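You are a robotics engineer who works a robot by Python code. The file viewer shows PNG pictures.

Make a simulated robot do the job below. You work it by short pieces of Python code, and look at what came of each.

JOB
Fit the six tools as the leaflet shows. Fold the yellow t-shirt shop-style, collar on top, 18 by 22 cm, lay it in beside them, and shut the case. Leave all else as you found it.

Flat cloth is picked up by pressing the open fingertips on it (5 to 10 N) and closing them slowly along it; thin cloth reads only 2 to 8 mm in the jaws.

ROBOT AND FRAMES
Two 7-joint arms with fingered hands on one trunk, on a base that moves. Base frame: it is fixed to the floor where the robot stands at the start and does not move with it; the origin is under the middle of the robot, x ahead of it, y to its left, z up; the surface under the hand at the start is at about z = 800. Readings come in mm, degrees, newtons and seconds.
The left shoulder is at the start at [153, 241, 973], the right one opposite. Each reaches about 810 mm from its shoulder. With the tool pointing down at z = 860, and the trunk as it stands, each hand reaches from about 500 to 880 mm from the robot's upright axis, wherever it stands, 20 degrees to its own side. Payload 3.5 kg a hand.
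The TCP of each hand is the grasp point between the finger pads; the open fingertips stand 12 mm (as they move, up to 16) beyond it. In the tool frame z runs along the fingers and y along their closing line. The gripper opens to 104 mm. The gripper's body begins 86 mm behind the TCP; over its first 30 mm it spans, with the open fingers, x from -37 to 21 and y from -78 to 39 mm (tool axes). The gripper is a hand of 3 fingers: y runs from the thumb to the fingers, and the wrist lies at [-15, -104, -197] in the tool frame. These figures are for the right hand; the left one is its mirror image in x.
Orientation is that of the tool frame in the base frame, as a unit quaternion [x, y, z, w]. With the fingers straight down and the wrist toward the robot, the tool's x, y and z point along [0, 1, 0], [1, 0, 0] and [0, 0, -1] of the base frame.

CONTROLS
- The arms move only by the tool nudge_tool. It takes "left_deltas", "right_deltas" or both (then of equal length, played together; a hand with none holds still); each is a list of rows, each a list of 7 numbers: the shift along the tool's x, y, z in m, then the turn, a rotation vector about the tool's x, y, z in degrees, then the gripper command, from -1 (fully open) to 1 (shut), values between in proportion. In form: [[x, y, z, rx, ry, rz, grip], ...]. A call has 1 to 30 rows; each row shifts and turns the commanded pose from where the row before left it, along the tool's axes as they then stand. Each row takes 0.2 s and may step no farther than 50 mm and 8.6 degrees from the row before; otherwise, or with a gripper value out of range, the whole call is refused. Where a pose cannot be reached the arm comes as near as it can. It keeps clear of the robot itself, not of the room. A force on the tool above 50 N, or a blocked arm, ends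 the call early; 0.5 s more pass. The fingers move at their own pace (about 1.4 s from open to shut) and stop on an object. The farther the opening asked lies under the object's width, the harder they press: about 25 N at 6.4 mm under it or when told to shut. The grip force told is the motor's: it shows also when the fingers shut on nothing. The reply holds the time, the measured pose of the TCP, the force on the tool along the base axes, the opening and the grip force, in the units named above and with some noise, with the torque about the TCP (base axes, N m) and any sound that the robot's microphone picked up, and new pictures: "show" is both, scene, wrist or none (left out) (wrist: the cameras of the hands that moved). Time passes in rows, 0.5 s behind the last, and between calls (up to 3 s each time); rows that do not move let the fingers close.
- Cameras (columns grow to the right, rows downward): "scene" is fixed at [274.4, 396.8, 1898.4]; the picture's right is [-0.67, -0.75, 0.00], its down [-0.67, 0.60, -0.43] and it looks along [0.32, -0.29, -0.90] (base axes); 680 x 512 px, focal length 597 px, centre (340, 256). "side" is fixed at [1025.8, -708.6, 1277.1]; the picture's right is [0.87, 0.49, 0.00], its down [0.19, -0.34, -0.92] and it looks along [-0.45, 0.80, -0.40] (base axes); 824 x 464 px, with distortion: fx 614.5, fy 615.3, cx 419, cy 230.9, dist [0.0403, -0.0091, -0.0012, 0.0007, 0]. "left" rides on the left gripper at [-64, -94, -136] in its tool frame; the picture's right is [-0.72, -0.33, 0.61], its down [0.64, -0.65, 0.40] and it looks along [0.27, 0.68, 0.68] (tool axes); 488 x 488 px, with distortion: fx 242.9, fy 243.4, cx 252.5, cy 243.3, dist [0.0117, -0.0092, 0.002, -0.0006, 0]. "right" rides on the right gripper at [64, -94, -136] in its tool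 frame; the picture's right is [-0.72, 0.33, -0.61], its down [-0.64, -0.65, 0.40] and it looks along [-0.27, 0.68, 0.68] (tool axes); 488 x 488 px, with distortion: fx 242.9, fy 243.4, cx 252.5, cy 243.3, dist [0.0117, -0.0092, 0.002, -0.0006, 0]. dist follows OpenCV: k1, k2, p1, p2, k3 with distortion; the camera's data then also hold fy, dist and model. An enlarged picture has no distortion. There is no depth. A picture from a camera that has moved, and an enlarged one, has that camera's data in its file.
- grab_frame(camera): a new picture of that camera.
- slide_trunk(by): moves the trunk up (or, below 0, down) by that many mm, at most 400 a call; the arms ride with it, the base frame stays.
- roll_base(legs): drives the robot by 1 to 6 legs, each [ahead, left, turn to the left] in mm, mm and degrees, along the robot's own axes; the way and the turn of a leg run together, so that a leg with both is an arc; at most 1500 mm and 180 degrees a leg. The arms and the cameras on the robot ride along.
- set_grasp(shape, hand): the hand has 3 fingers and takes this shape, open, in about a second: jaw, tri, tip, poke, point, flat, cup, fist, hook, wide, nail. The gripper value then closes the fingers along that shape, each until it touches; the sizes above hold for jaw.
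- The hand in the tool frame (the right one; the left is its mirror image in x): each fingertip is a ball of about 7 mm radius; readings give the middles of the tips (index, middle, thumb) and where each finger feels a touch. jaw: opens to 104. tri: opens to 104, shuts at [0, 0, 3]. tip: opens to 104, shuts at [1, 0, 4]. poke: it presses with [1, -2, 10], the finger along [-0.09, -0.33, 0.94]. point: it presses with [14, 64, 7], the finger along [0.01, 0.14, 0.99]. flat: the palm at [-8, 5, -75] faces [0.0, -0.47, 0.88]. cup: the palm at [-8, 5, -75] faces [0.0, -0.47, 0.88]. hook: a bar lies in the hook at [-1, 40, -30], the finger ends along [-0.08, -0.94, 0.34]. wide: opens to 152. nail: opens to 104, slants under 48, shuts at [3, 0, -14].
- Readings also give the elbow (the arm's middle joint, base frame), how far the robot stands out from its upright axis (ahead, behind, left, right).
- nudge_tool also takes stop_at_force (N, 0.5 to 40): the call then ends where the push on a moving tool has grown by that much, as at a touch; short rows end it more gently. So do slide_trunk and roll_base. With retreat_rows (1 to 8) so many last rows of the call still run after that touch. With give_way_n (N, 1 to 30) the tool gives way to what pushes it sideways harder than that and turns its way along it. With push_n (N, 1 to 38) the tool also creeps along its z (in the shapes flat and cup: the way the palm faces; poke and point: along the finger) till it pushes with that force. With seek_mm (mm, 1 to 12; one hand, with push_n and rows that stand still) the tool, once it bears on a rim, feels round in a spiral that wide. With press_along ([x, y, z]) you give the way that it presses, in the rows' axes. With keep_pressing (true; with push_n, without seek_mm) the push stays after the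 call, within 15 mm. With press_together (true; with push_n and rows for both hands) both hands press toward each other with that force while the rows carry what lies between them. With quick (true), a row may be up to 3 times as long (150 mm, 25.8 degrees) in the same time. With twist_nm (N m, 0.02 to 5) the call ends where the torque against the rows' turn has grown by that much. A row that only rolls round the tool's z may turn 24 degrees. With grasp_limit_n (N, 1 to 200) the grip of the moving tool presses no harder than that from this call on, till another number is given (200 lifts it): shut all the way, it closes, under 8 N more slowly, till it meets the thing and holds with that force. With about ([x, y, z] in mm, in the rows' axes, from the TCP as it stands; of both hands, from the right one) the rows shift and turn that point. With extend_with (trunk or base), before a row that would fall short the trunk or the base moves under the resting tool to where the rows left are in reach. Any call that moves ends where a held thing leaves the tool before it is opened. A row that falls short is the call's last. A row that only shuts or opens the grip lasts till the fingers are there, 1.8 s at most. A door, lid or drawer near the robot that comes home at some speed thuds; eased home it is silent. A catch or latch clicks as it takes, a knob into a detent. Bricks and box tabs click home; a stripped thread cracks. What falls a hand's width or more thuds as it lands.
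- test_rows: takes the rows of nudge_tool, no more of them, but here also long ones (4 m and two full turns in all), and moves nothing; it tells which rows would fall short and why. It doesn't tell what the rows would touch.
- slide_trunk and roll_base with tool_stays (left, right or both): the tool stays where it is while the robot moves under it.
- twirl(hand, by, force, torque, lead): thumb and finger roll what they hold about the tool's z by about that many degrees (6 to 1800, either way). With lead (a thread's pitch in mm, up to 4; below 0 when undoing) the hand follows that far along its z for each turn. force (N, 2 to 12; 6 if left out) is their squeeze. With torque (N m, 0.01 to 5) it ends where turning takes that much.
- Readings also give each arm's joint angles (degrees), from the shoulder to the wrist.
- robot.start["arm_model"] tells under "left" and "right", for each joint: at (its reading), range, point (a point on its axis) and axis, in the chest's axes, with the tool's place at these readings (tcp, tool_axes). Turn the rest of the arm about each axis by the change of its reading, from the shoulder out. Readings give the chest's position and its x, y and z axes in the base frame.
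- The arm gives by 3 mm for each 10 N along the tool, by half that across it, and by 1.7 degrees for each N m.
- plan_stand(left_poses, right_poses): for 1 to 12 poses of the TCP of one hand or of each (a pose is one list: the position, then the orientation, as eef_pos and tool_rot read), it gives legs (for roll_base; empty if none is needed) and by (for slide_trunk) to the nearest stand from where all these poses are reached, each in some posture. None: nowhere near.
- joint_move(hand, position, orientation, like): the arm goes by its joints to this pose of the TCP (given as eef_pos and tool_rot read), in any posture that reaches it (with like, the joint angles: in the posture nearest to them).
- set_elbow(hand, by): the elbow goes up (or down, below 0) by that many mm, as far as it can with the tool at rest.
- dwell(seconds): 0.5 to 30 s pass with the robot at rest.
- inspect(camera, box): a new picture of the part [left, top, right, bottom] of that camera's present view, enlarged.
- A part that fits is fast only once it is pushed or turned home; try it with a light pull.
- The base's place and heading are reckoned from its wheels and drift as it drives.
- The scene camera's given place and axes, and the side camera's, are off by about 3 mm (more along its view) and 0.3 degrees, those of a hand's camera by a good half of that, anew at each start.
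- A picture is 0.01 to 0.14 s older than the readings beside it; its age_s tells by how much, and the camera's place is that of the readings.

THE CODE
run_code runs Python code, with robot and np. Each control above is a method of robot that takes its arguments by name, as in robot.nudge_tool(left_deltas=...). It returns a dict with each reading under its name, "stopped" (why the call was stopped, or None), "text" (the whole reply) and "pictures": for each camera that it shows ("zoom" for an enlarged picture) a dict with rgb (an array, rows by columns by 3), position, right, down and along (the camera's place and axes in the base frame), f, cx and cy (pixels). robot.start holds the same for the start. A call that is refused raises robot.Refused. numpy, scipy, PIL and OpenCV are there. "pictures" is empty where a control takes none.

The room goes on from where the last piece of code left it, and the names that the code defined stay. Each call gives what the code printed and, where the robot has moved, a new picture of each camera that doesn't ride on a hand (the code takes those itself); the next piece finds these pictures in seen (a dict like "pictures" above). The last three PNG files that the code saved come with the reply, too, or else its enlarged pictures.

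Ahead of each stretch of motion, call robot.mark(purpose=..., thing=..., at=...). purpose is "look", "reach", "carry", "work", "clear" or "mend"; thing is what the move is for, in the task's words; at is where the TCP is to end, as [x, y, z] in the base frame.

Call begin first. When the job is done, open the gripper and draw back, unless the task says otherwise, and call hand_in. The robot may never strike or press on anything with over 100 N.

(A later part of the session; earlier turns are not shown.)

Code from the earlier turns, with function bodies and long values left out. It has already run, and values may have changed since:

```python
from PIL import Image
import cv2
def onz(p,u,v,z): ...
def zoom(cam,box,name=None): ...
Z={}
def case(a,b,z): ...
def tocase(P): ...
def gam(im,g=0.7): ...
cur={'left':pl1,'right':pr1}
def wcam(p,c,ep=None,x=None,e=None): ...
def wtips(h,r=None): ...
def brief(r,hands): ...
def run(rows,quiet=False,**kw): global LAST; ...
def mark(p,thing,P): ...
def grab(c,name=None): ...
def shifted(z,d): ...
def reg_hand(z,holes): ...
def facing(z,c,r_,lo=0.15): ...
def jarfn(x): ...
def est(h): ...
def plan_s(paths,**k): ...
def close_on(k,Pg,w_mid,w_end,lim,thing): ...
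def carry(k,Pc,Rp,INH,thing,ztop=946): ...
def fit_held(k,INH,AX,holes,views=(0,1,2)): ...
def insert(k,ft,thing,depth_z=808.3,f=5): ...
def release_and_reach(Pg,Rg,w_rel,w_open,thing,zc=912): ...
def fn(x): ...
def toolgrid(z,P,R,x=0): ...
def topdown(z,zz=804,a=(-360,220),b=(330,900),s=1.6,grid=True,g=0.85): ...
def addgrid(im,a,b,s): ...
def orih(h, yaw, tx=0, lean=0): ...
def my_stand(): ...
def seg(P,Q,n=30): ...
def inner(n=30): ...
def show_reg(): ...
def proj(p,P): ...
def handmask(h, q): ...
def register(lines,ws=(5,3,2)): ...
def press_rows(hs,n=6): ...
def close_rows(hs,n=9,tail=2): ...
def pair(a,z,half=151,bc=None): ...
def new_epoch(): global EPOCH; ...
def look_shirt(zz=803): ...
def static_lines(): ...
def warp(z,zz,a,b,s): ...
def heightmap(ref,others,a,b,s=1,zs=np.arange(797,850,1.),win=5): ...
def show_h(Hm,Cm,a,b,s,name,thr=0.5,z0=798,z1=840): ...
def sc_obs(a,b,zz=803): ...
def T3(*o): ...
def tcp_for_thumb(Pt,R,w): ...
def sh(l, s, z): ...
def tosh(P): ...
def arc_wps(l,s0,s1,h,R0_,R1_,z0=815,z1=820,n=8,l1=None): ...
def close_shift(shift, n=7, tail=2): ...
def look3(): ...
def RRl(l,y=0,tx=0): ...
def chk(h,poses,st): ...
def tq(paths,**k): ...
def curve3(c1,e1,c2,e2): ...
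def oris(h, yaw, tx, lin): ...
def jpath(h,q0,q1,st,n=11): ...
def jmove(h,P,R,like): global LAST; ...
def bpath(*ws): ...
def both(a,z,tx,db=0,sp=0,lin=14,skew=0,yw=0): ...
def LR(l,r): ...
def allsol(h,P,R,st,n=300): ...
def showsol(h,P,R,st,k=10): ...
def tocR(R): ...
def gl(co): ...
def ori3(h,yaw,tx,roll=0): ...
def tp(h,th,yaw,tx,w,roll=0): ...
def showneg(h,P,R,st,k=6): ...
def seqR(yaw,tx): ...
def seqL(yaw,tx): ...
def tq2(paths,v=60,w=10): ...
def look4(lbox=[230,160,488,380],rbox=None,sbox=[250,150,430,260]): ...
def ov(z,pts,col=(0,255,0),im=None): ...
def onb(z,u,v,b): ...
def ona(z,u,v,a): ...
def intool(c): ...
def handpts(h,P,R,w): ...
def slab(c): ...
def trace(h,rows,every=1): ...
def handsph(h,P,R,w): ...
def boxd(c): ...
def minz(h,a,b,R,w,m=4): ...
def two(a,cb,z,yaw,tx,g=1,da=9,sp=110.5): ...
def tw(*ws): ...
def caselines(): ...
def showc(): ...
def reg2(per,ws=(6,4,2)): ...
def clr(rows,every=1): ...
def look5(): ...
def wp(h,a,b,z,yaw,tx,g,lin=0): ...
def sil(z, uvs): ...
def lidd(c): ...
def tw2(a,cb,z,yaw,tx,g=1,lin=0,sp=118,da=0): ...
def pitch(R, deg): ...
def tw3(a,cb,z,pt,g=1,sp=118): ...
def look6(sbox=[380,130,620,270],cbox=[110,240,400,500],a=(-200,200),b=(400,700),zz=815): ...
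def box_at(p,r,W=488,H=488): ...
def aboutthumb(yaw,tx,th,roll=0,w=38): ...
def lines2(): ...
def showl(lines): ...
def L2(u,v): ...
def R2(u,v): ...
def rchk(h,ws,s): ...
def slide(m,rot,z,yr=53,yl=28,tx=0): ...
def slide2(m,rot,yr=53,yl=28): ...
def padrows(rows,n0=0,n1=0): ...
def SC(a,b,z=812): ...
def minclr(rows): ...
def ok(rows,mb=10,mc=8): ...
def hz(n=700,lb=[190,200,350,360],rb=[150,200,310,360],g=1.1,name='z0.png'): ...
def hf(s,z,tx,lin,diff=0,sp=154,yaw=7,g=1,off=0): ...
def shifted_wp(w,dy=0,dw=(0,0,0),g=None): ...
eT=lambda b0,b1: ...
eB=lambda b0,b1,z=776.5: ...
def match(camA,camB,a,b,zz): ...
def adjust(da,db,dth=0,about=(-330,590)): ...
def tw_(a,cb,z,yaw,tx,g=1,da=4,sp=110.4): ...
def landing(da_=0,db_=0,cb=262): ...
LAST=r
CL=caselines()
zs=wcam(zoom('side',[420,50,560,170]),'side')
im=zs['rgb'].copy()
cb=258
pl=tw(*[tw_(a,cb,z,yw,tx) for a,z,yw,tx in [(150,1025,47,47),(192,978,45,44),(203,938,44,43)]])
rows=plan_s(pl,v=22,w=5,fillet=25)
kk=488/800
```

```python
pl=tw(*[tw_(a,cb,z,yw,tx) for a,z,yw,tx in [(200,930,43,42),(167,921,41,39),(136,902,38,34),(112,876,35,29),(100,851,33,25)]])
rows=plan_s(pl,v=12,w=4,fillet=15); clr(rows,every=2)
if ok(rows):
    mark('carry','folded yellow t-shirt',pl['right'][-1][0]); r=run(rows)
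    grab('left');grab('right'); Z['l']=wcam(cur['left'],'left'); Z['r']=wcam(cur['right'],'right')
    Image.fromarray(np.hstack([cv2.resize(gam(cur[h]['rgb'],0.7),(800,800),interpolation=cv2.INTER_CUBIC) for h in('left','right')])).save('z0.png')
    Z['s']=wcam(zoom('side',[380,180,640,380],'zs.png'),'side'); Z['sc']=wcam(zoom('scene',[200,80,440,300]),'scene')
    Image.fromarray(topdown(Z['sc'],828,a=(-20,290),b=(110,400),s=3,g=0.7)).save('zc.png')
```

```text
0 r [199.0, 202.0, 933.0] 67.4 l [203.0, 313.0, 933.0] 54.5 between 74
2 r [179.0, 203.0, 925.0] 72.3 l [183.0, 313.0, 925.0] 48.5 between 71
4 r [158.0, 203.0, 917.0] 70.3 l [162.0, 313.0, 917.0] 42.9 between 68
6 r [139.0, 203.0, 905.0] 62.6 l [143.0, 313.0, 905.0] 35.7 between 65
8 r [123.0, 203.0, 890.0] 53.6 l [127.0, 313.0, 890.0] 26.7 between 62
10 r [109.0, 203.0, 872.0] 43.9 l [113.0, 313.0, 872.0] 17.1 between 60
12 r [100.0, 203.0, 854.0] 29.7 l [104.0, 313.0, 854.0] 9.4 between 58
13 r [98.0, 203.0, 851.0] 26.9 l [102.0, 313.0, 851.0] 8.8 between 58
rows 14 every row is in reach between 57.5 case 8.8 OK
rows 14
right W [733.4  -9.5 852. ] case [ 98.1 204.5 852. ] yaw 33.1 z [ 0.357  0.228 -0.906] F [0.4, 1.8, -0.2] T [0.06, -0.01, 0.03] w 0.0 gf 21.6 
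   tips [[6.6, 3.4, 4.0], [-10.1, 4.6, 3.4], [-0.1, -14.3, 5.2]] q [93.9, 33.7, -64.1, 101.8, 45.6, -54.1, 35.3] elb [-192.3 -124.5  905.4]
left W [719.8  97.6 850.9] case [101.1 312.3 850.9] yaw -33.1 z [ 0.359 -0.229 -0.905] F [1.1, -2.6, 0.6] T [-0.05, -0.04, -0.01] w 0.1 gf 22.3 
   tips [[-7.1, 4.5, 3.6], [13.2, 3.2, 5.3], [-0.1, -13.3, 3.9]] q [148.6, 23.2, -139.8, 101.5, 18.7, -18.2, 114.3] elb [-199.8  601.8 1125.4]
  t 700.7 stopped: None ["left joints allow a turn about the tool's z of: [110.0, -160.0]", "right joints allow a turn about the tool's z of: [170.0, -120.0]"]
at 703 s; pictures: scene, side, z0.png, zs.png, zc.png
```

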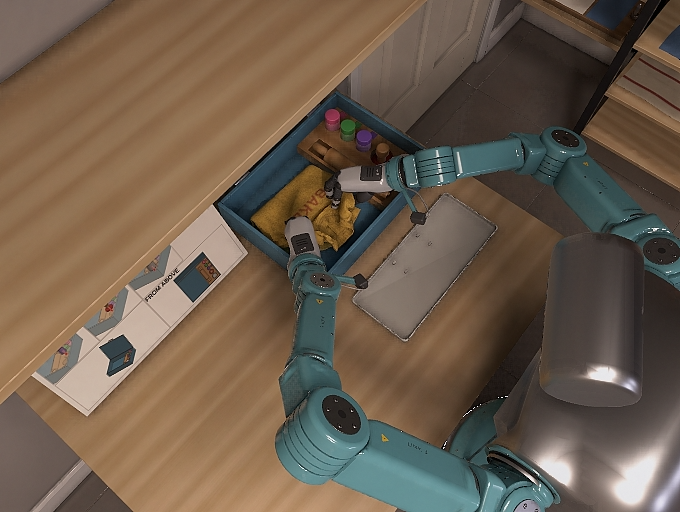

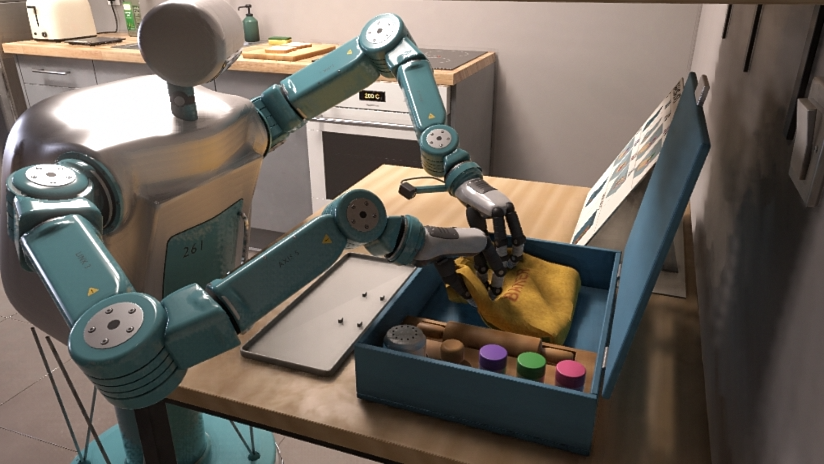

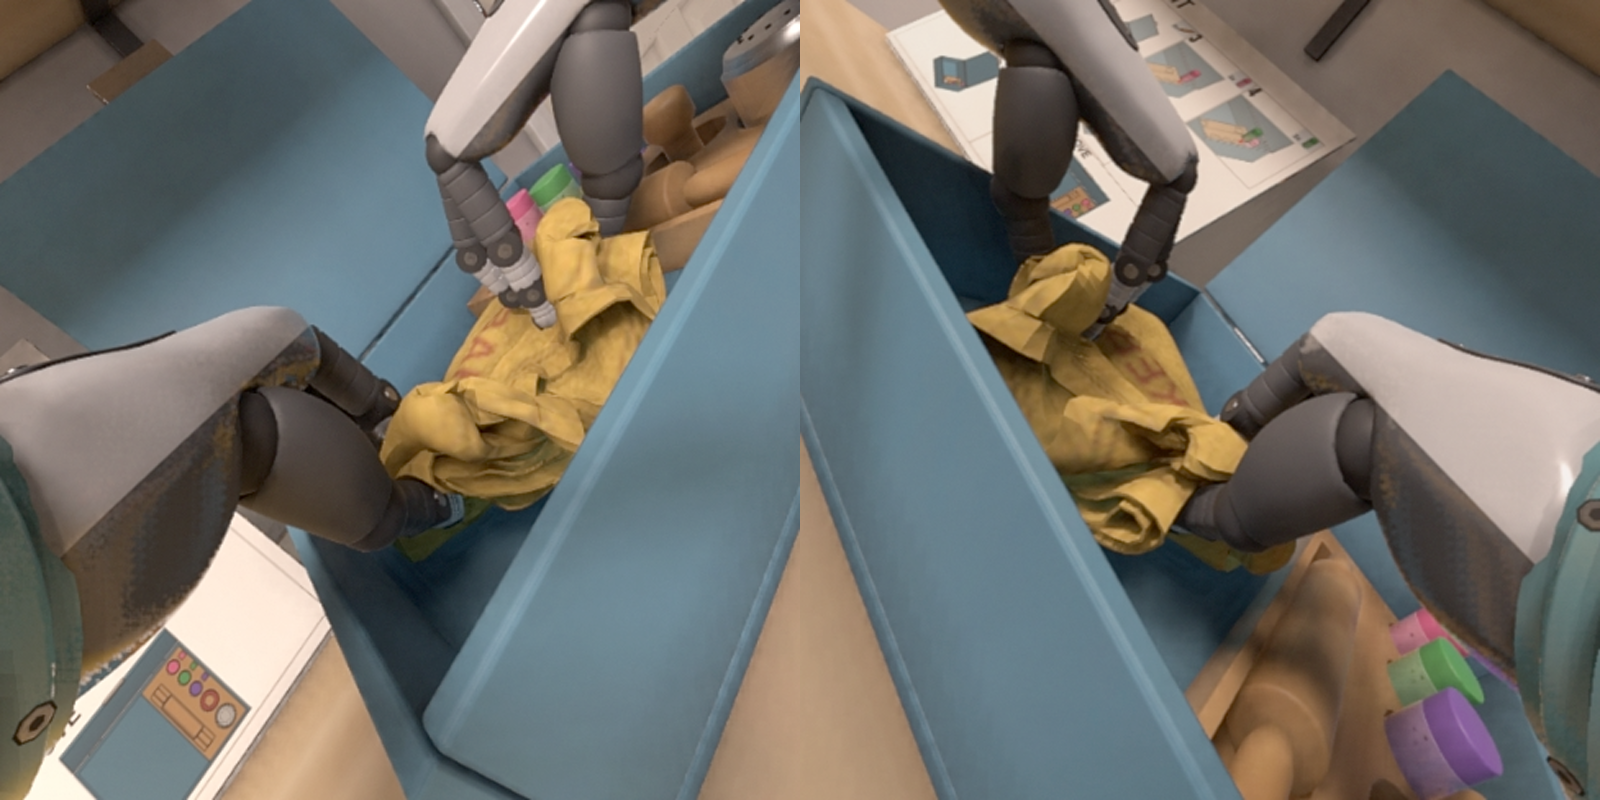

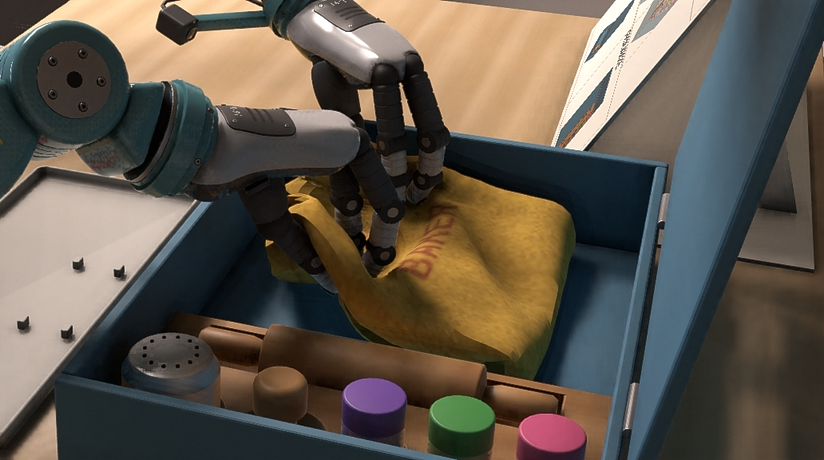

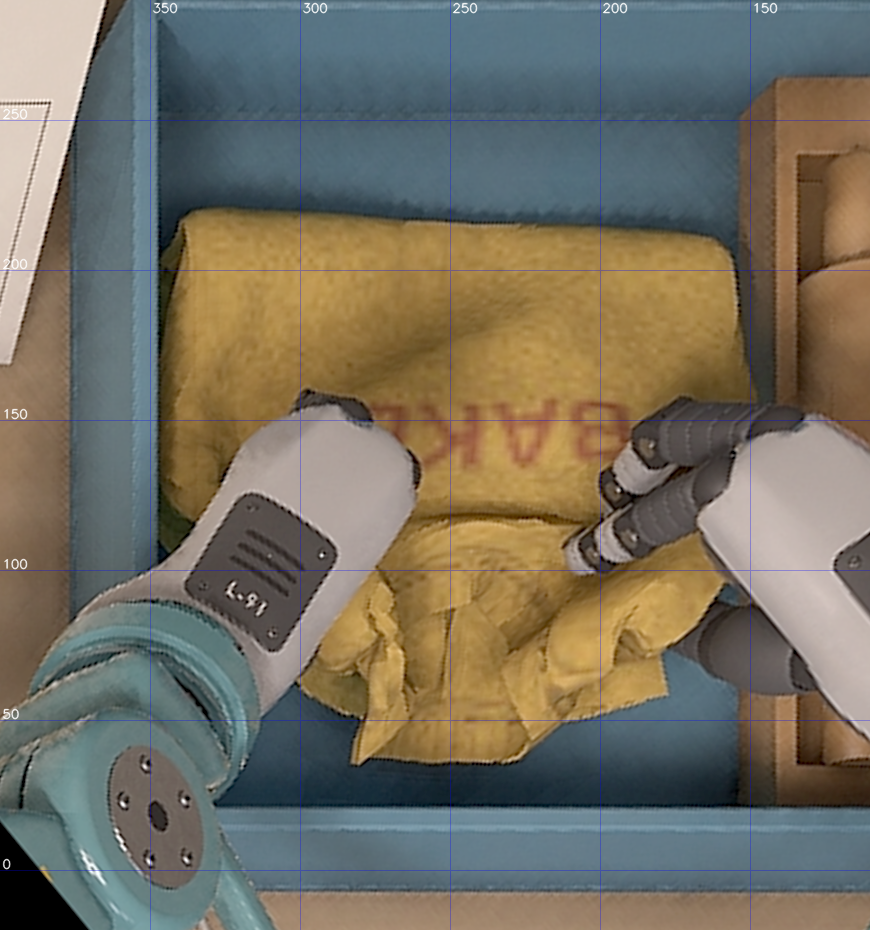

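```python
import inspect as _i
zs=zoom('side',[380,180,640,380]); zc=zoom('scene',[200,80,440,300])
Image.fromarray(gam(zs['rgb'],0.9)).save('s1.png')
Image.fromarray(np.hstack([cv2.resize(gam(zc['rgb'],0.9),(930,850)),cv2.resize(topdown(zc,828,a=(-20,290),b=(110,400),s=3),(795,850))])).save('s2.png')
l=grab('left'); r=grab('right')
Image.fromarray(np.hstack([cv2.resize(gam(l['rgb'],1.0),(800,800),interpolation=cv2.INTER_CUBIC),cv2.resize(gam(r['rgb'],1.0),(800,800),interpolation=cv2.INTER_CUBIC)])).save('s3.png')
brief(LAST,['right','left'])
for h in('right','left'): print(h,[tocase(p).round(1).tolist() for p in wtips(h)])
print(LAST['text'])
```

```text
right W [733.4  -9.5 852. ] case [ 98.1 204.5 852. ] yaw 33.1 z [ 0.357  0.228 -0.906] F [0.4, 1.8, -0.2] T [0.06, -0.01, 0.03] w 0.0 gf 21.6 
   tips [[6.6, 3.4, 4.0], [-10.1, 4.6, 3.4], [-0.1, -14.3, 5.2]] q [93.9, 33.7, -64.1, 101.8, 45.6, -54.1, 35.3] elb [-192.3 -124.5  905.4]
left W [719.8  97.6 850.9] case [101.1 312.3 850.9] yaw -33.1 z [ 0.359 -0.229 -0.905] F [1.1, -2.6, 0.6] T [-0.05, -0.04, -0.01] w 0.1 gf 22.3 
   tips [[-7.1, 4.5, 3.6], [13.2, 3.2, 5.3], [-0.1, -13.3, 3.9]] q [148.6, 23.2, -139.8, 101.5, 18.7, -18.2, 114.3] elb [-199.8  601.8 1125.4]
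  t 700.7 stopped: None ["left joints allow a turn about the tool's z of: [110.0, -160.0]", "right joints allow a turn about the tool's z of: [170.0, -120.0]"]
right [[98.5, 212.6, 849.8], [108.3, 199.1, 850.9], [89.1, 198.5, 841.2]]
left [[101.9, 303.3, 849.5], [112.6, 320.6, 847.5], [92.3, 317.9, 841.7]]
time: 700.7
left_eef_pos: [703.7, 123.4, 850.3]
left_tool_rot: [0.811, 0.544, 0.123, 0.18]
left_ft_force: [1.1, -2.6, 0.6]
left_torque: [-0.05, -0.04, -0.01]
left_width: 0.1
left_gripper_force: 22.3
left_shape: jaw
left_fingertips: [[-7.1, 4.5, 3.6], [13.2, 3.2, 5.3], [-0.1, -13.3, 3.9]]
left_joint angles: [148.6, 23.2, -139.8, 101.5, 18.7, -18.2, 114.3]
left_elbow: [354.2, 351.9, 1124.8]
right_eef_pos: [720.8, 16.9, 851.4]
right_tool_rot: [0.383, 0.898, 0.199, 0.087]
right_ft_force: [0.4, 1.8, -0.2]
right_torque: [0.06, -0.01, 0.03]
right_width: 0.0
right_gripper_force: 21.6
right_shape: jaw
right_fingertips: [[6.6, 3.4, 4.0], [-10.1, 4.6, 3.4], [-0.1, -14.3, 5.2]]
right_joint angles: [93.9, 33.7, -64.1, 101.8, 45.6, -54.1, 35.3]
right_elbow: [496.7, -360.3, 904.8]
left joints allow a turn about the tool's z of: [110.0, -160.0]
right joints allow a turn about the tool's z of: [170.0, -120.0]
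trunk travel left (down, up): [-74.0, 680.0]
robot x, y, heading: [29.1, -58.8, 10.6]
stands out: [735.0, 240.0, 415.0, 459.0]
chest position: [157.8, -34.7, 980.6]
chest axes: [[0.9133, 0.1676, -0.3711], [-0.1805, 0.9836, 0.0], [0.365, 0.067, 0.9286]]
at 704 s; pictures: s1.png, s2.png, s3.png
```

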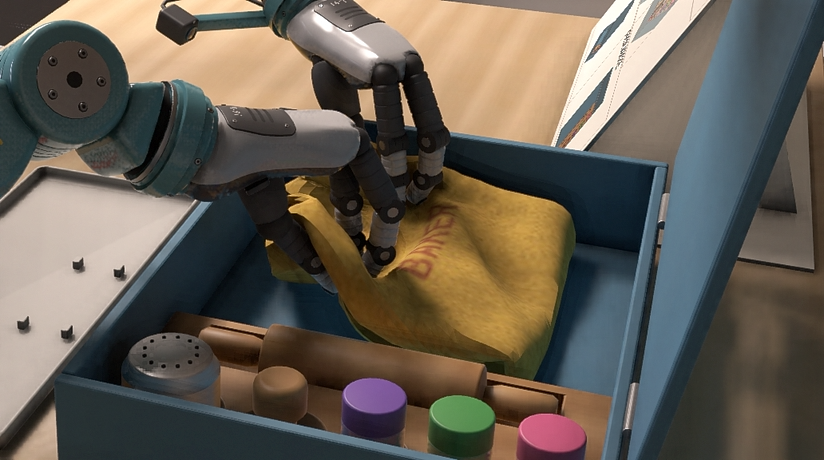

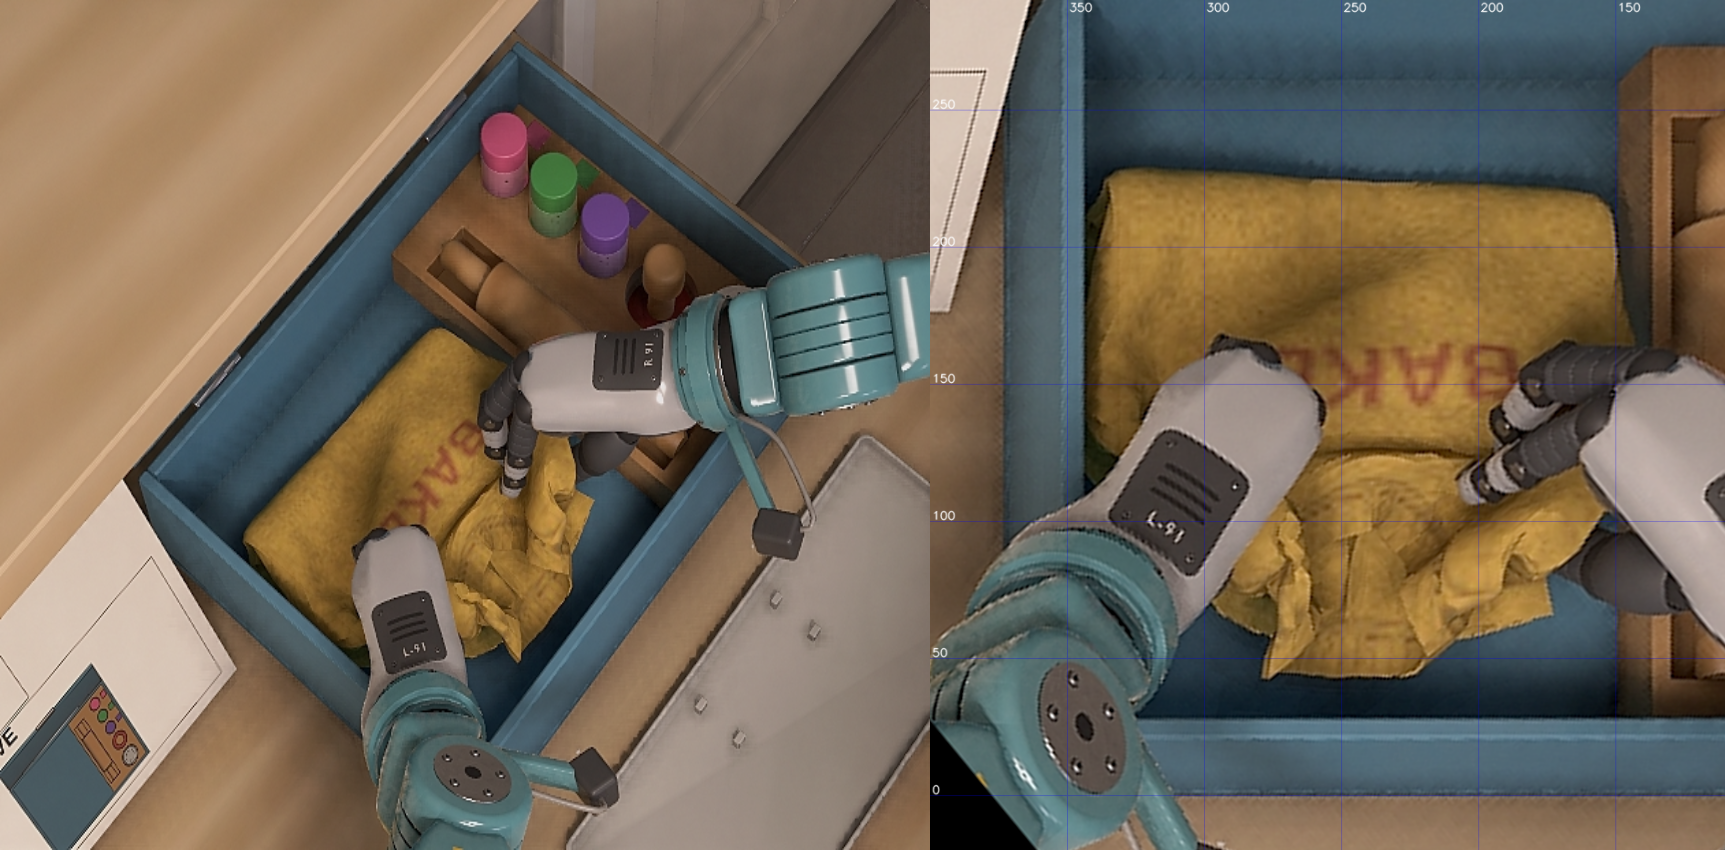

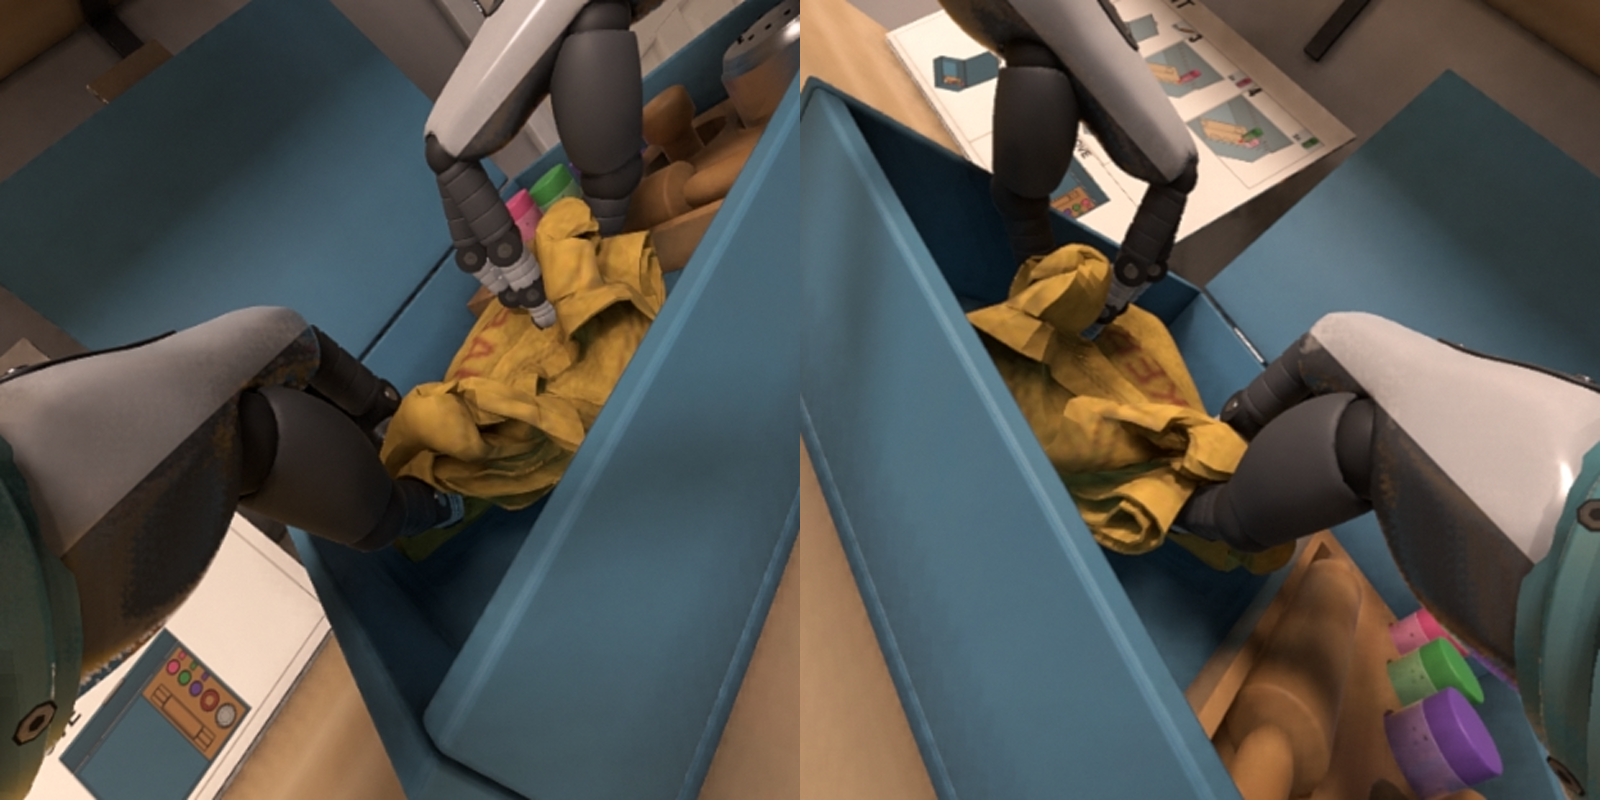

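```python
Z['s']=wcam(zoom('side',[440,210,600,350]),'side'); Z['sc']=wcam(zoom('scene',[240,140,400,280]),'scene')
a_=(20,260);b_=(140,365)
Hm,Cm=heightmap(Z['sc'],[Z['s']],a_,b_,1,zs=np.arange(805,885,1.),win=6)
show_h(Hm,Cm,a_,b_,1,'s1.png',0.4,805,870)
Image.fromarray(gam(Z['s']['rgb'],0.8)).save('s2.png')
for a in (100,110,120):
  for z in (851,843,835):
    for yaw,tx in ((33,25),(33,30),(33,20),(25,25),(40,25)):
        w=tw_(a,258,z,yaw,tx); o=[]
        for wd in (0,24):
            for h in('right','left'):
                P,R,_=w[h]; P=P+R[:,1]*wd/2; c,rad=handsph(h,P,R,wd); d=boxd(c)-rad; o.append((round(d.min(),1),int(d.argmin())))
        print(a,z,yaw,tx,o)
```

```text
100 851 33 25 [(np.float64(26.9), 4), (np.float64(8.8), 3), (np.float64(37.3), 4), (np.float64(13.6), 3)]
100 851 33 30 [(np.float64(21.0), 4), (np.float64(4.8), 4), (np.float64(31.6), 4), (np.float64(11.3), 3)]
100 851 33 20 [(np.float64(33.0), 4), (np.float64(11.4), 3), (np.float64(40.7), 2), (np.float64(16.3), 3)]
100 851 25 25 [(np.float64(23.4), 4), (np.float64(14.9), 3), (np.float64(34.2), 4), (np.float64(18.6), 3)]
100 851 40 25 [(np.float64(28.9), 3), (np.float64(4.1), 3), (np.float64(34.7), 3), (np.float64(9.6), 3)]
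100 843 33 25 [(np.float64(22.9), 4), (np.float64(4.2), 4), (np.float64(33.4), 4), (np.float64(11.9), 4)]
100 843 33 30 [(np.float64(17.8), 4), (np.float64(-1.6), 4), (np.float64(27.3), 25), (np.float64(6.7), 4)]
100 843 33 20 [(np.float64(28.7), 4), (np.float64(9.8), 3), (np.float64(36.6), 3), (np.float64(14.1), 3)]
100 843 25 25 [(np.float64(19.1), 4), (np.float64(9.9), 4), (np.float64(30.1), 4), (np.float64(16.6), 4)]
100 843 40 25 [(np.float64(24.1), 3), (np.float64(1.1), 4), (np.float64(29.9), 3), (np.float64(8.2), 3)]
100 835 33 25 [(np.float64(20.4), 4), (np.float64(-1.2), 4), (np.float64(29.6), 25), (np.float64(6.5), 4)]
100 835 33 30 [(np.float64(13.4), 25), (np.float64(-5.5), 4), (np.float64(19.3), 25), (np.float64(1.9), 4)]
100 835 33 20 [(np.float64(25.4), 4), (np.float64(4.0), 4), (np.float64(32.8), 3), (np.float64(11.3), 4)]
100 835 25 25 [(np.float64(16.2), 4), (np.float64(5.9), 4), (np.float64(27.0), 4), (np.float64(12.2), 4)]
100 835 40 25 [(np.float64(20.5), 3), (np.float64(-5.9), 4), (np.float64(26.1), 3), (np.float64(2.5), 4)]
110 851 33 25 [(np.float64(32.7), 3), (np.float64(8.8), 3), (np.float64(37.9), 3), (np.float64(13.6), 3)]
110 851 33 30 [(np.float64(29.1), 3), (np.float64(4.8), 4), (np.float64(34.5), 3), (np.float64(11.3), 3)]
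110 851 33 20 [(np.float64(36.5), 3), (np.float64(11.4), 3), (np.float64(40.7), 2), (np.float64(16.3), 3)]
110 851 25 25 [(np.float64(31.7), 4), (np.float64(14.9), 3), (np.float64(42.1), 3), (np.float64(18.6), 3)]
110 851 40 25 [(np.float64(28.9), 3), (np.float64(4.1), 3), (np.float64(34.7), 3), (np.float64(9.6), 3)]
110 843 33 25 [(np.float64(28.3), 3), (np.float64(4.2), 4), (np.float64(33.5), 3), (np.float64(11.9), 4)]
110 843 33 30 [(np.float64(21.3), 25), (np.float64(-1.6), 4), (np.float64(27.7), 25), (np.float64(6.7), 4)]
110 843 33 20 [(np.float64(31.7), 3), (np.float64(9.8), 3), (np.float64(36.6), 3), (np.float64(14.1), 3)]
110 843 25 25 [(np.float64(28.2), 4), (np.float64(9.9), 4), (np.float64(37.6), 25), (np.float64(16.6), 4)]
110 843 40 25 [(np.float64(24.1), 3), (np.float64(1.1), 4), (np.float64(29.9), 3), (np.float64(8.2), 3)]
110 835 33 25 [(np.float64(24.6), 25), (np.float64(-1.2), 4), (np.float64(30.1), 3), (np.float64(6.5), 4)]
110 835 33 30 [(np.float64(13.3), 25), (np.float64(-5.5), 4), (np.float64(19.7), 25), (np.float64(1.9), 4)]
110 835 33 20 [(np.float64(28.0), 3), (np.float64(4.0), 4), (np.float64(32.8), 3), (np.float64(11.3), 4)]
110 835 25 25 [(np.float64(24.3), 25), (np.float64(5.9), 4), (np.float64(29.6), 25), (np.float64(12.2), 4)]
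110 835 40 25 [(np.float64(20.5), 3), (np.float64(-5.9), 4), (np.float64(26.1), 3), (np.float64(2.5), 4)]
120 851 33 25 [(np.float64(32.7), 3), (np.float64(8.8), 3), (np.float64(37.9), 3), (np.float64(13.6), 3)]
120 851 33 30 [(np.float64(29.1), 3), (np.float64(4.8), 4), (np.float64(34.5), 3), (np.float64(11.3), 3)]
120 851 33 20 [(np.float64(36.5), 3), (np.float64(11.4), 3), (np.float64(40.7), 2), (np.float64(16.3), 3)]
120 851 25 25 [(np.float64(37.8), 3), (np.float64(14.9), 3), (np.float64(42.1), 3), (np.float64(18.6), 3)]
120 851 40 25 [(np.float64(28.9), 3), (np.float64(4.1), 3), (np.float64(34.7), 3), (np.float64(9.6), 3)]
120 843 33 25 [(np.float64(28.3), 3), (np.float64(4.2), 4), (np.float64(33.5), 3), (np.float64(11.9), 4)]
120 843 33 30 [(np.float64(21.9), 25), (np.float64(-1.6), 4), (np.float64(29.4), 25), (np.float64(6.7), 4)]
120 843 33 20 [(np.float64(31.7), 3), (np.float64(9.8), 3), (np.float64(36.6), 3), (np.float64(14.1), 3)]
120 843 25 25 [(np.float64(32.5), 25), (np.float64(9.9), 4), (np.float64(38.0), 3), (np.float64(16.6), 4)]
120 843 40 25 [(np.float64(24.1), 3), (np.float64(1.1), 4), (np.float64(29.9), 3), (np.float64(8.2), 3)]
120 835 33 25 [(np.float64(25.2), 3), (np.float64(-1.2), 4), (np.float64(30.1), 3), (np.float64(6.5), 4)]
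120 835 33 30 [(np.float64(14.0), 25), (np.float64(-5.5), 4), (np.float64(21.7), 25), (np.float64(1.9), 4)]
120 835 33 20 [(np.float64(28.0), 3), (np.float64(4.0), 4), (np.float64(32.8), 3), (np.float64(11.3), 4)]
120 835 25 25 [(np.float64(24.6), 25), (np.float64(5.9), 4), (np.float64(31.1), 25), (np.float64(12.2), 4)]
120 835 40 25 [(np.float64(20.5), 3), (np.float64(-5.9), 4), (np.float64(26.1), 3), (np.float64(2.5), 4)]
at 704 s; pictures: s1.png, s2.png
```

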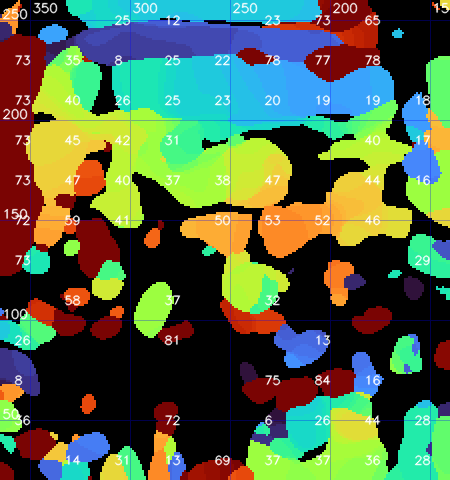

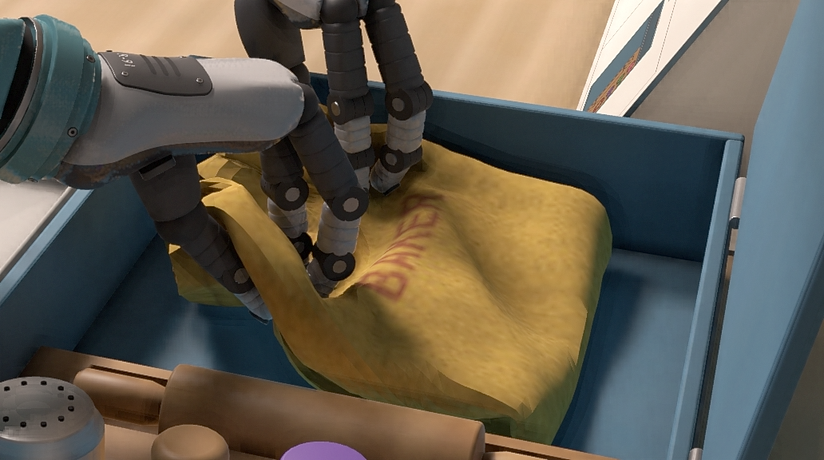

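```python
w1=tw_(115,256.5,846,31,25)
rows=plan_s(tw(w1),v=5,w=2)
if ok(rows,mb=8,mc=6):
    mark('carry','yellow t-shirt',w1['right'][0]); r=run(rows)
    Z['s']=wcam(zoom('side',[440,210,600,350]),'side'); Z['sc']=wcam(zoom('scene',[200,80,440,300]),'scene')
    Image.fromarray(np.hstack([cv2.resize(gam(Z['s']['rgb'],0.8),(1100,620)),cv2.resize(topdown(Z['sc'],826,a=(-20,290),b=(110,400),s=3),(580,620))])).save('s1.png')
```

```text
rows 5 every row is in reach between 55.6 case 8.8 OK
rows 5
right W [746.9 -10.5 846.2] case [111.2 201.4 846.2] yaw 31.2 z [ 0.36   0.221 -0.907] F [-0.1, 2.2, 0.5] T [0.06, -0.03, 0.08] w 0.0 gf 21.6 
   tips [[6.6, 3.4, 4.0], [-10.1, 4.6, 3.4], [-0.1, -14.3, 5.2]] q [94.4, 32.4, -64.0, 98.8, 44.9, -54.1, 35.3] elb [-188.1 -124.1  902.2]
left W [735.3  99.9 846.6] case [116.7 312.3 846.6] yaw -31.1 z [ 0.36  -0.217 -0.907] F [-0.5, -1.5, 0.6] T [-0.06, -0.02, -0.01] w 0.1 gf 22.3 
   tips [[-7.1, 4.5, 3.6], [13.2, 3.2, 5.3], [-0.1, -13.3, 3.9]] q [145.1, 23.9, -135.3, 98.1, 29.2, -20.0, 102.1] elb [-191.9  601.1 1109.5]
  t 705.0 stopped: None ["left joints allow a turn about the tool's z of: [100.0, -150.0]", "right joints allow a turn about the tool's z of: [150.0, -100.0]"]
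at 705 s; pictures: scene, side, s1.png
```

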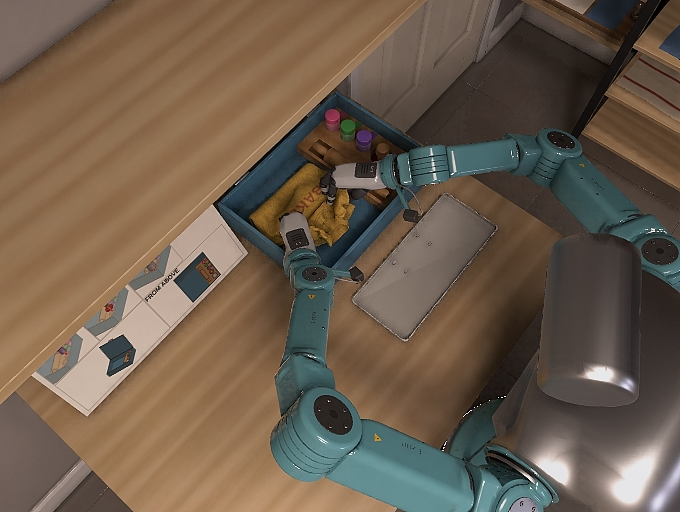

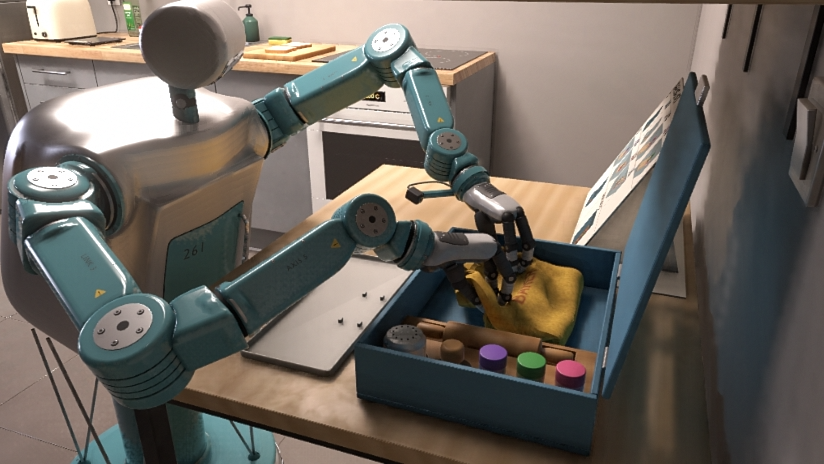

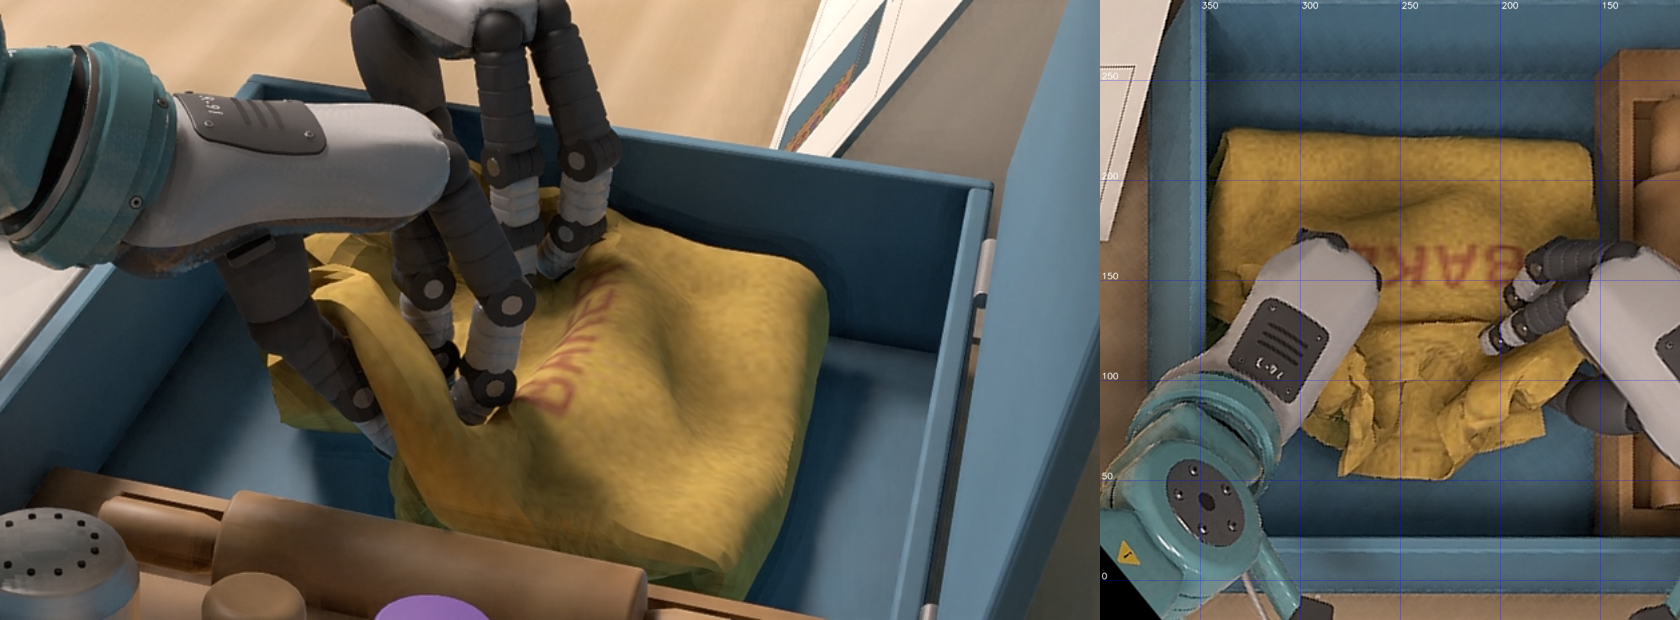

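```python
w1=tw_(88,256.5,849,30,23)
rows=plan_s(tw(w1),v=6,w=2)
if ok(rows,mb=8,mc=6):
    mark('mend','yellow t-shirt',w1['right'][0]); r=run(rows)
    Z['s']=wcam(zoom('side',[420,210,600,350]),'side'); Z['sc']=wcam(zoom('scene',[200,80,440,300]),'scene')
    Image.fromarray(np.hstack([cv2.resize(gam(Z['s']['rgb'],0.8),(1100,620)),cv2.resize(topdown(Z['sc'],826,a=(-20,290),b=(110,400),s=3),(580,620))])).save('s1.png')
    l=grab('left'); r=grab('right')
    Image.fromarray(np.hstack([cv2.resize(gam(l['rgb'],0.9),(800,800),interpolation=cv2.INTER_CUBIC),cv2.resize(gam(r['rgb'],0.9),(800,800),interpolation=cv2.INTER_CUBIC)])).save('s3.png')
```

```text
rows 6 every row is in reach between 57.3 case 9.9 OK
rows 6
right W [722.  -14.1 850.6] case [ 86.  201.7 850.6] yaw 29.9 z [ 0.34   0.198 -0.919] F [0.3, 2.8, 0.2] T [0.09, -0.05, 0.04] w 0.0 gf 22.5 
   tips [[6.6, 3.4, 4.0], [-10.1, 4.6, 3.4], [-1.0, -13.1, 3.3]] q [94.4, 33.8, -63.6, 105.2, 43.6, -59.9, 39.9] elb [-190.3 -131.5  899.4]
left W [709.9  94.9 848.9] case [ 90.9 311.2 848.9] yaw -30.1 z [ 0.341 -0.198 -0.919] F [0.3, -1.6, 1.2] T [-0.04, -0.08, -0.02] w 0.1 gf 22.1 
   tips [[-7.1, 4.5, 3.6], [13.2, 3.2, 5.3], [-0.1, -13.3, 3.9]] q [144.1, 28.4, -129.2, 104.6, 38.2, -27.3, 90.8] elb [-196.7  623.1 1101.8]
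  t 706.8 stopped: None ["left joints allow a turn about the tool's z of: [120.0, -170.0]", "right joints allow a turn about the tool's z of: [170.0, -130.0]"]
at 707 s; pictures: scene, side, s1.png, s3.png
```

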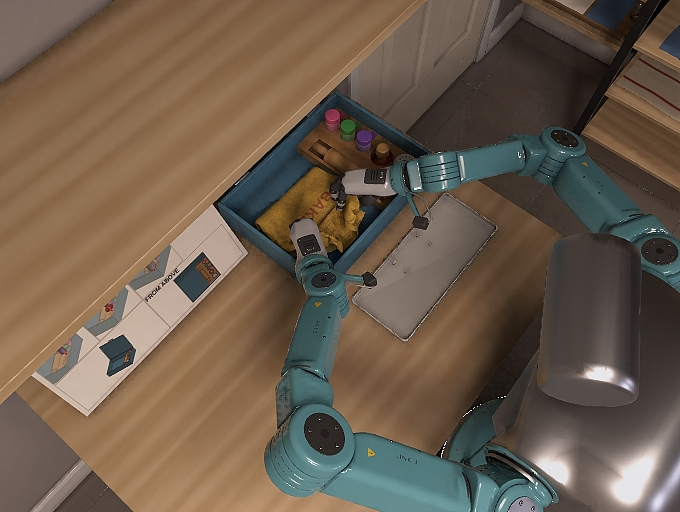

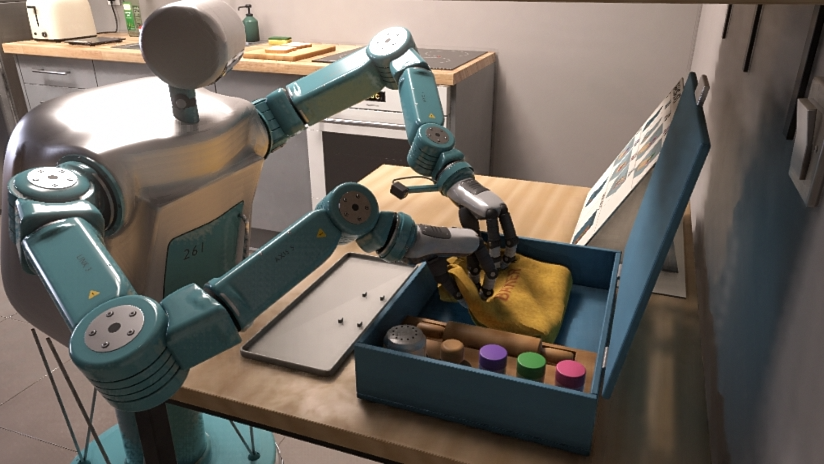

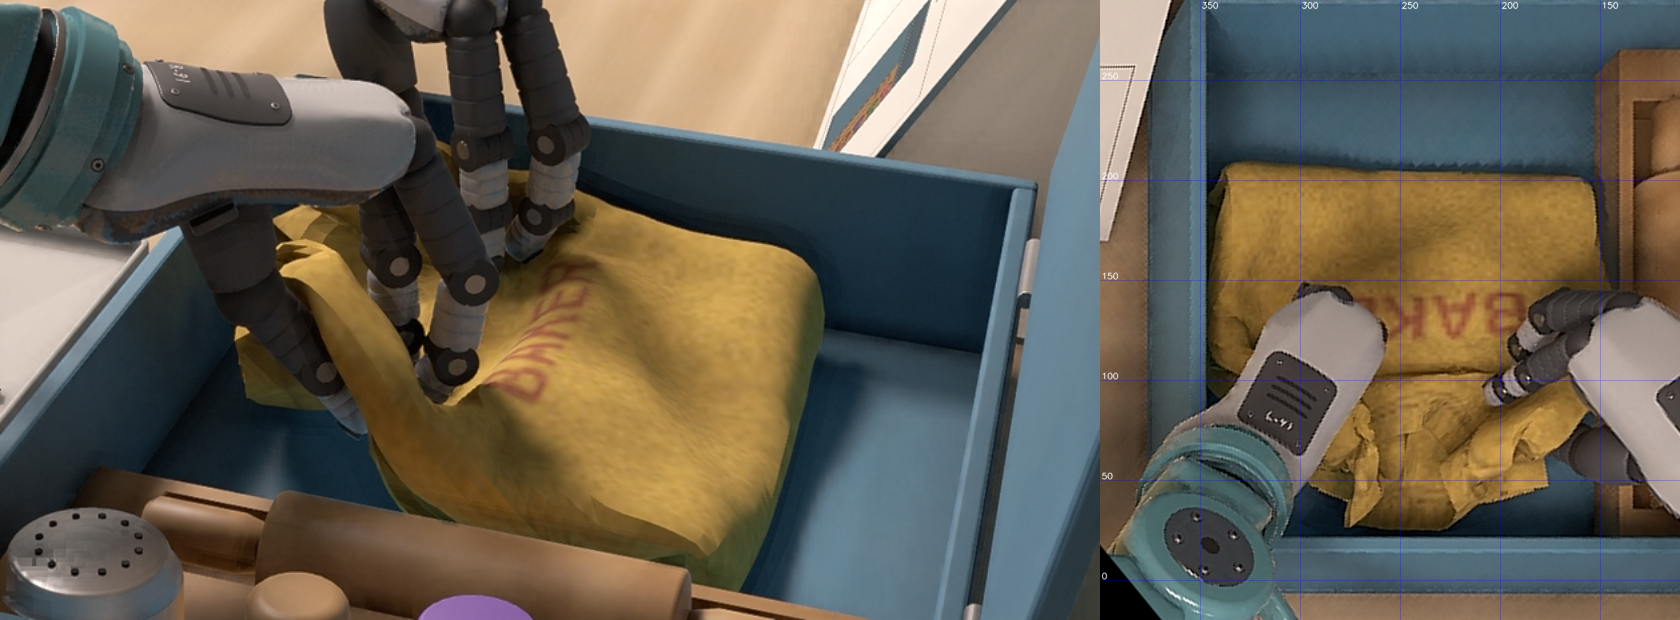

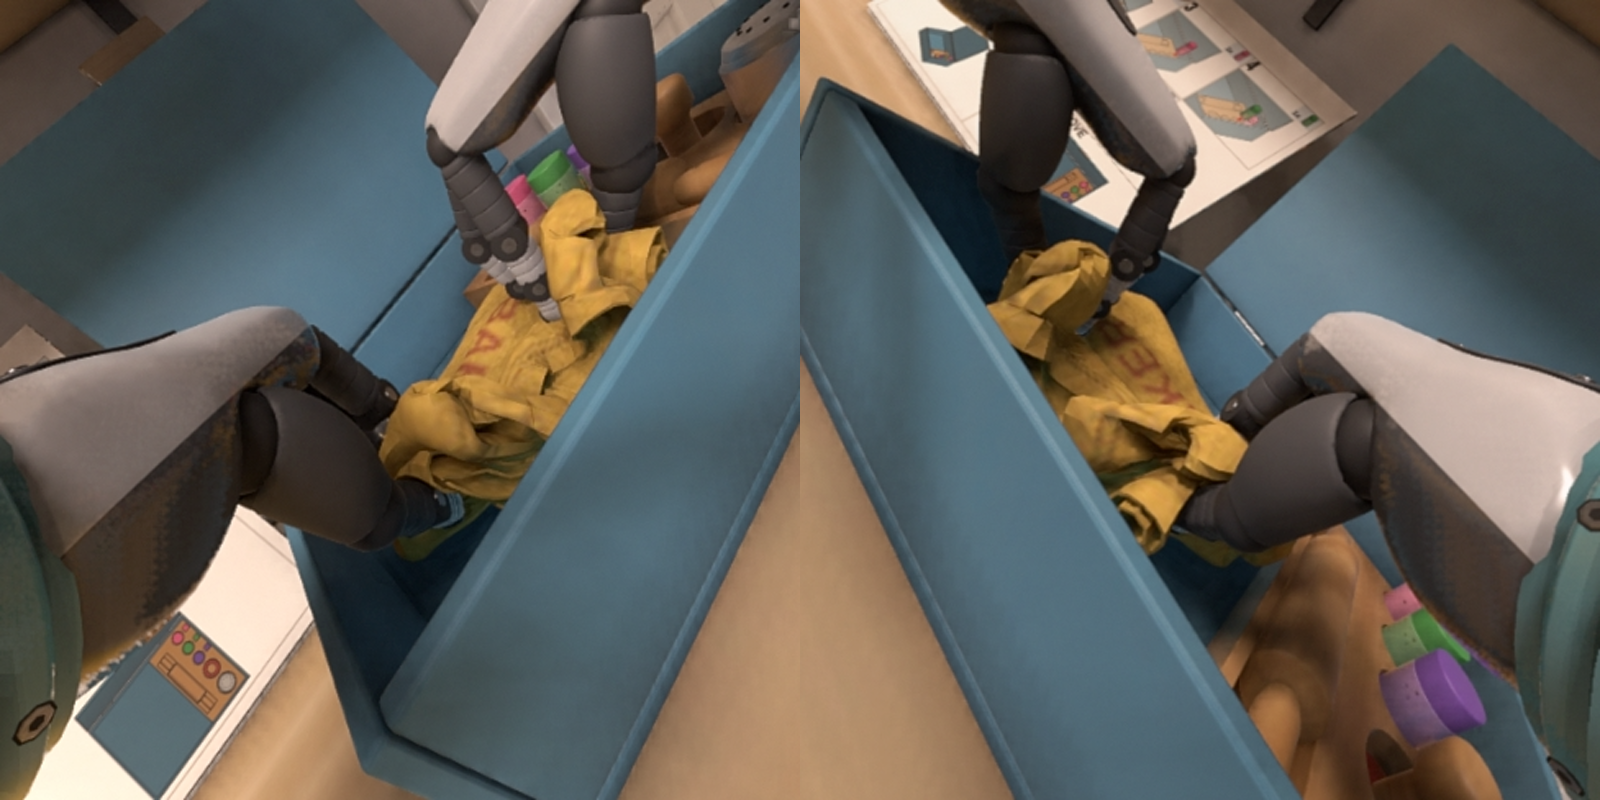

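```python
ws=[tw_(135,256.5,900,30,26),tw_(205,256.5,942,30,30)]
rows=plan_s(tw(*ws),v=16,w=3,fillet=40)
for h in('right','left'):
    P,R,_=ws[-1][h]; c,rad=handsph(h,P,R,0); print(h,'lid',(lidd(c)-rad).min().round(1))
if ok(rows,mb=8,mc=6):
    mark('mend','yellow t-shirt',ws[-1]['right'][0]); r=run(rows)
    Z['s']=wcam(zoom('side',[420,150,640,380]),'side'); Z['sc']=wcam(zoom('scene',[200,80,440,300]),'scene')
    Image.fromarray(np.hstack([cv2.resize(gam(Z['s']['rgb'],0.8),(1100,620)),cv2.resize(topdown(Z['sc'],815,a=(-20,290),b=(110,400),s=3),(580,620))])).save('s1.png')
    l=grab('left'); r=grab('right')
    Image.fromarray(np.hstack([cv2.resize(gam(l['rgb'],0.7),(800,800),interpolation=cv2.INTER_CUBIC),cv2.resize(gam(r['rgb'],0.7),(800,800),interpolation=cv2.INTER_CUBIC)])).save('s3.png')
```

```text
right lid 55.7
left lid 51.7
rows 11 every row is in reach between 57.6 case 14.2 OK
rows 11
right W [837.6   2.5 943.2] case [202.8 200.3 943.2] yaw 30.2 z [ 0.434  0.245 -0.867] F [-1.4, 2.1, -0.6] T [0.07, 0.01, 0.03] w 0.0 gf 21.7 
   tips [[6.6, 3.4, 4.0], [-10.1, 4.6, 3.4], [-1.0, -13.1, 3.3]] q [106.2, 21.1, -60.4, 70.8, 56.9, -49.0, 17.5] elb [-157.7  -68.6  954. ]
left W [823.9 113.3 941.6] case [206.3 311.9 941.6] yaw -29.9 z [ 0.429 -0.243 -0.87 ] F [-0.1, -2.1, 0.6] T [-0.03, 0.0, -0.05] w 0.1 gf 22.2 
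   tips [[-7.1, 4.5, 3.6], [13.2, 3.2, 5.3], [-0.1, -13.3, 3.9]] q [137.9, 21.0, -118.8, 69.9, 86.2, -18.8, 36.1] elb [-173.1  576.6 1086.1]
  t 709.9 stopped: None ["left joints allow a turn about the tool's z of: [0.0, 0.0]", "right joints allow a turn about the tool's z of: [100.0, -50.0]"]
at 711 s; pictures: scene, side, s1.png, s3.png
```

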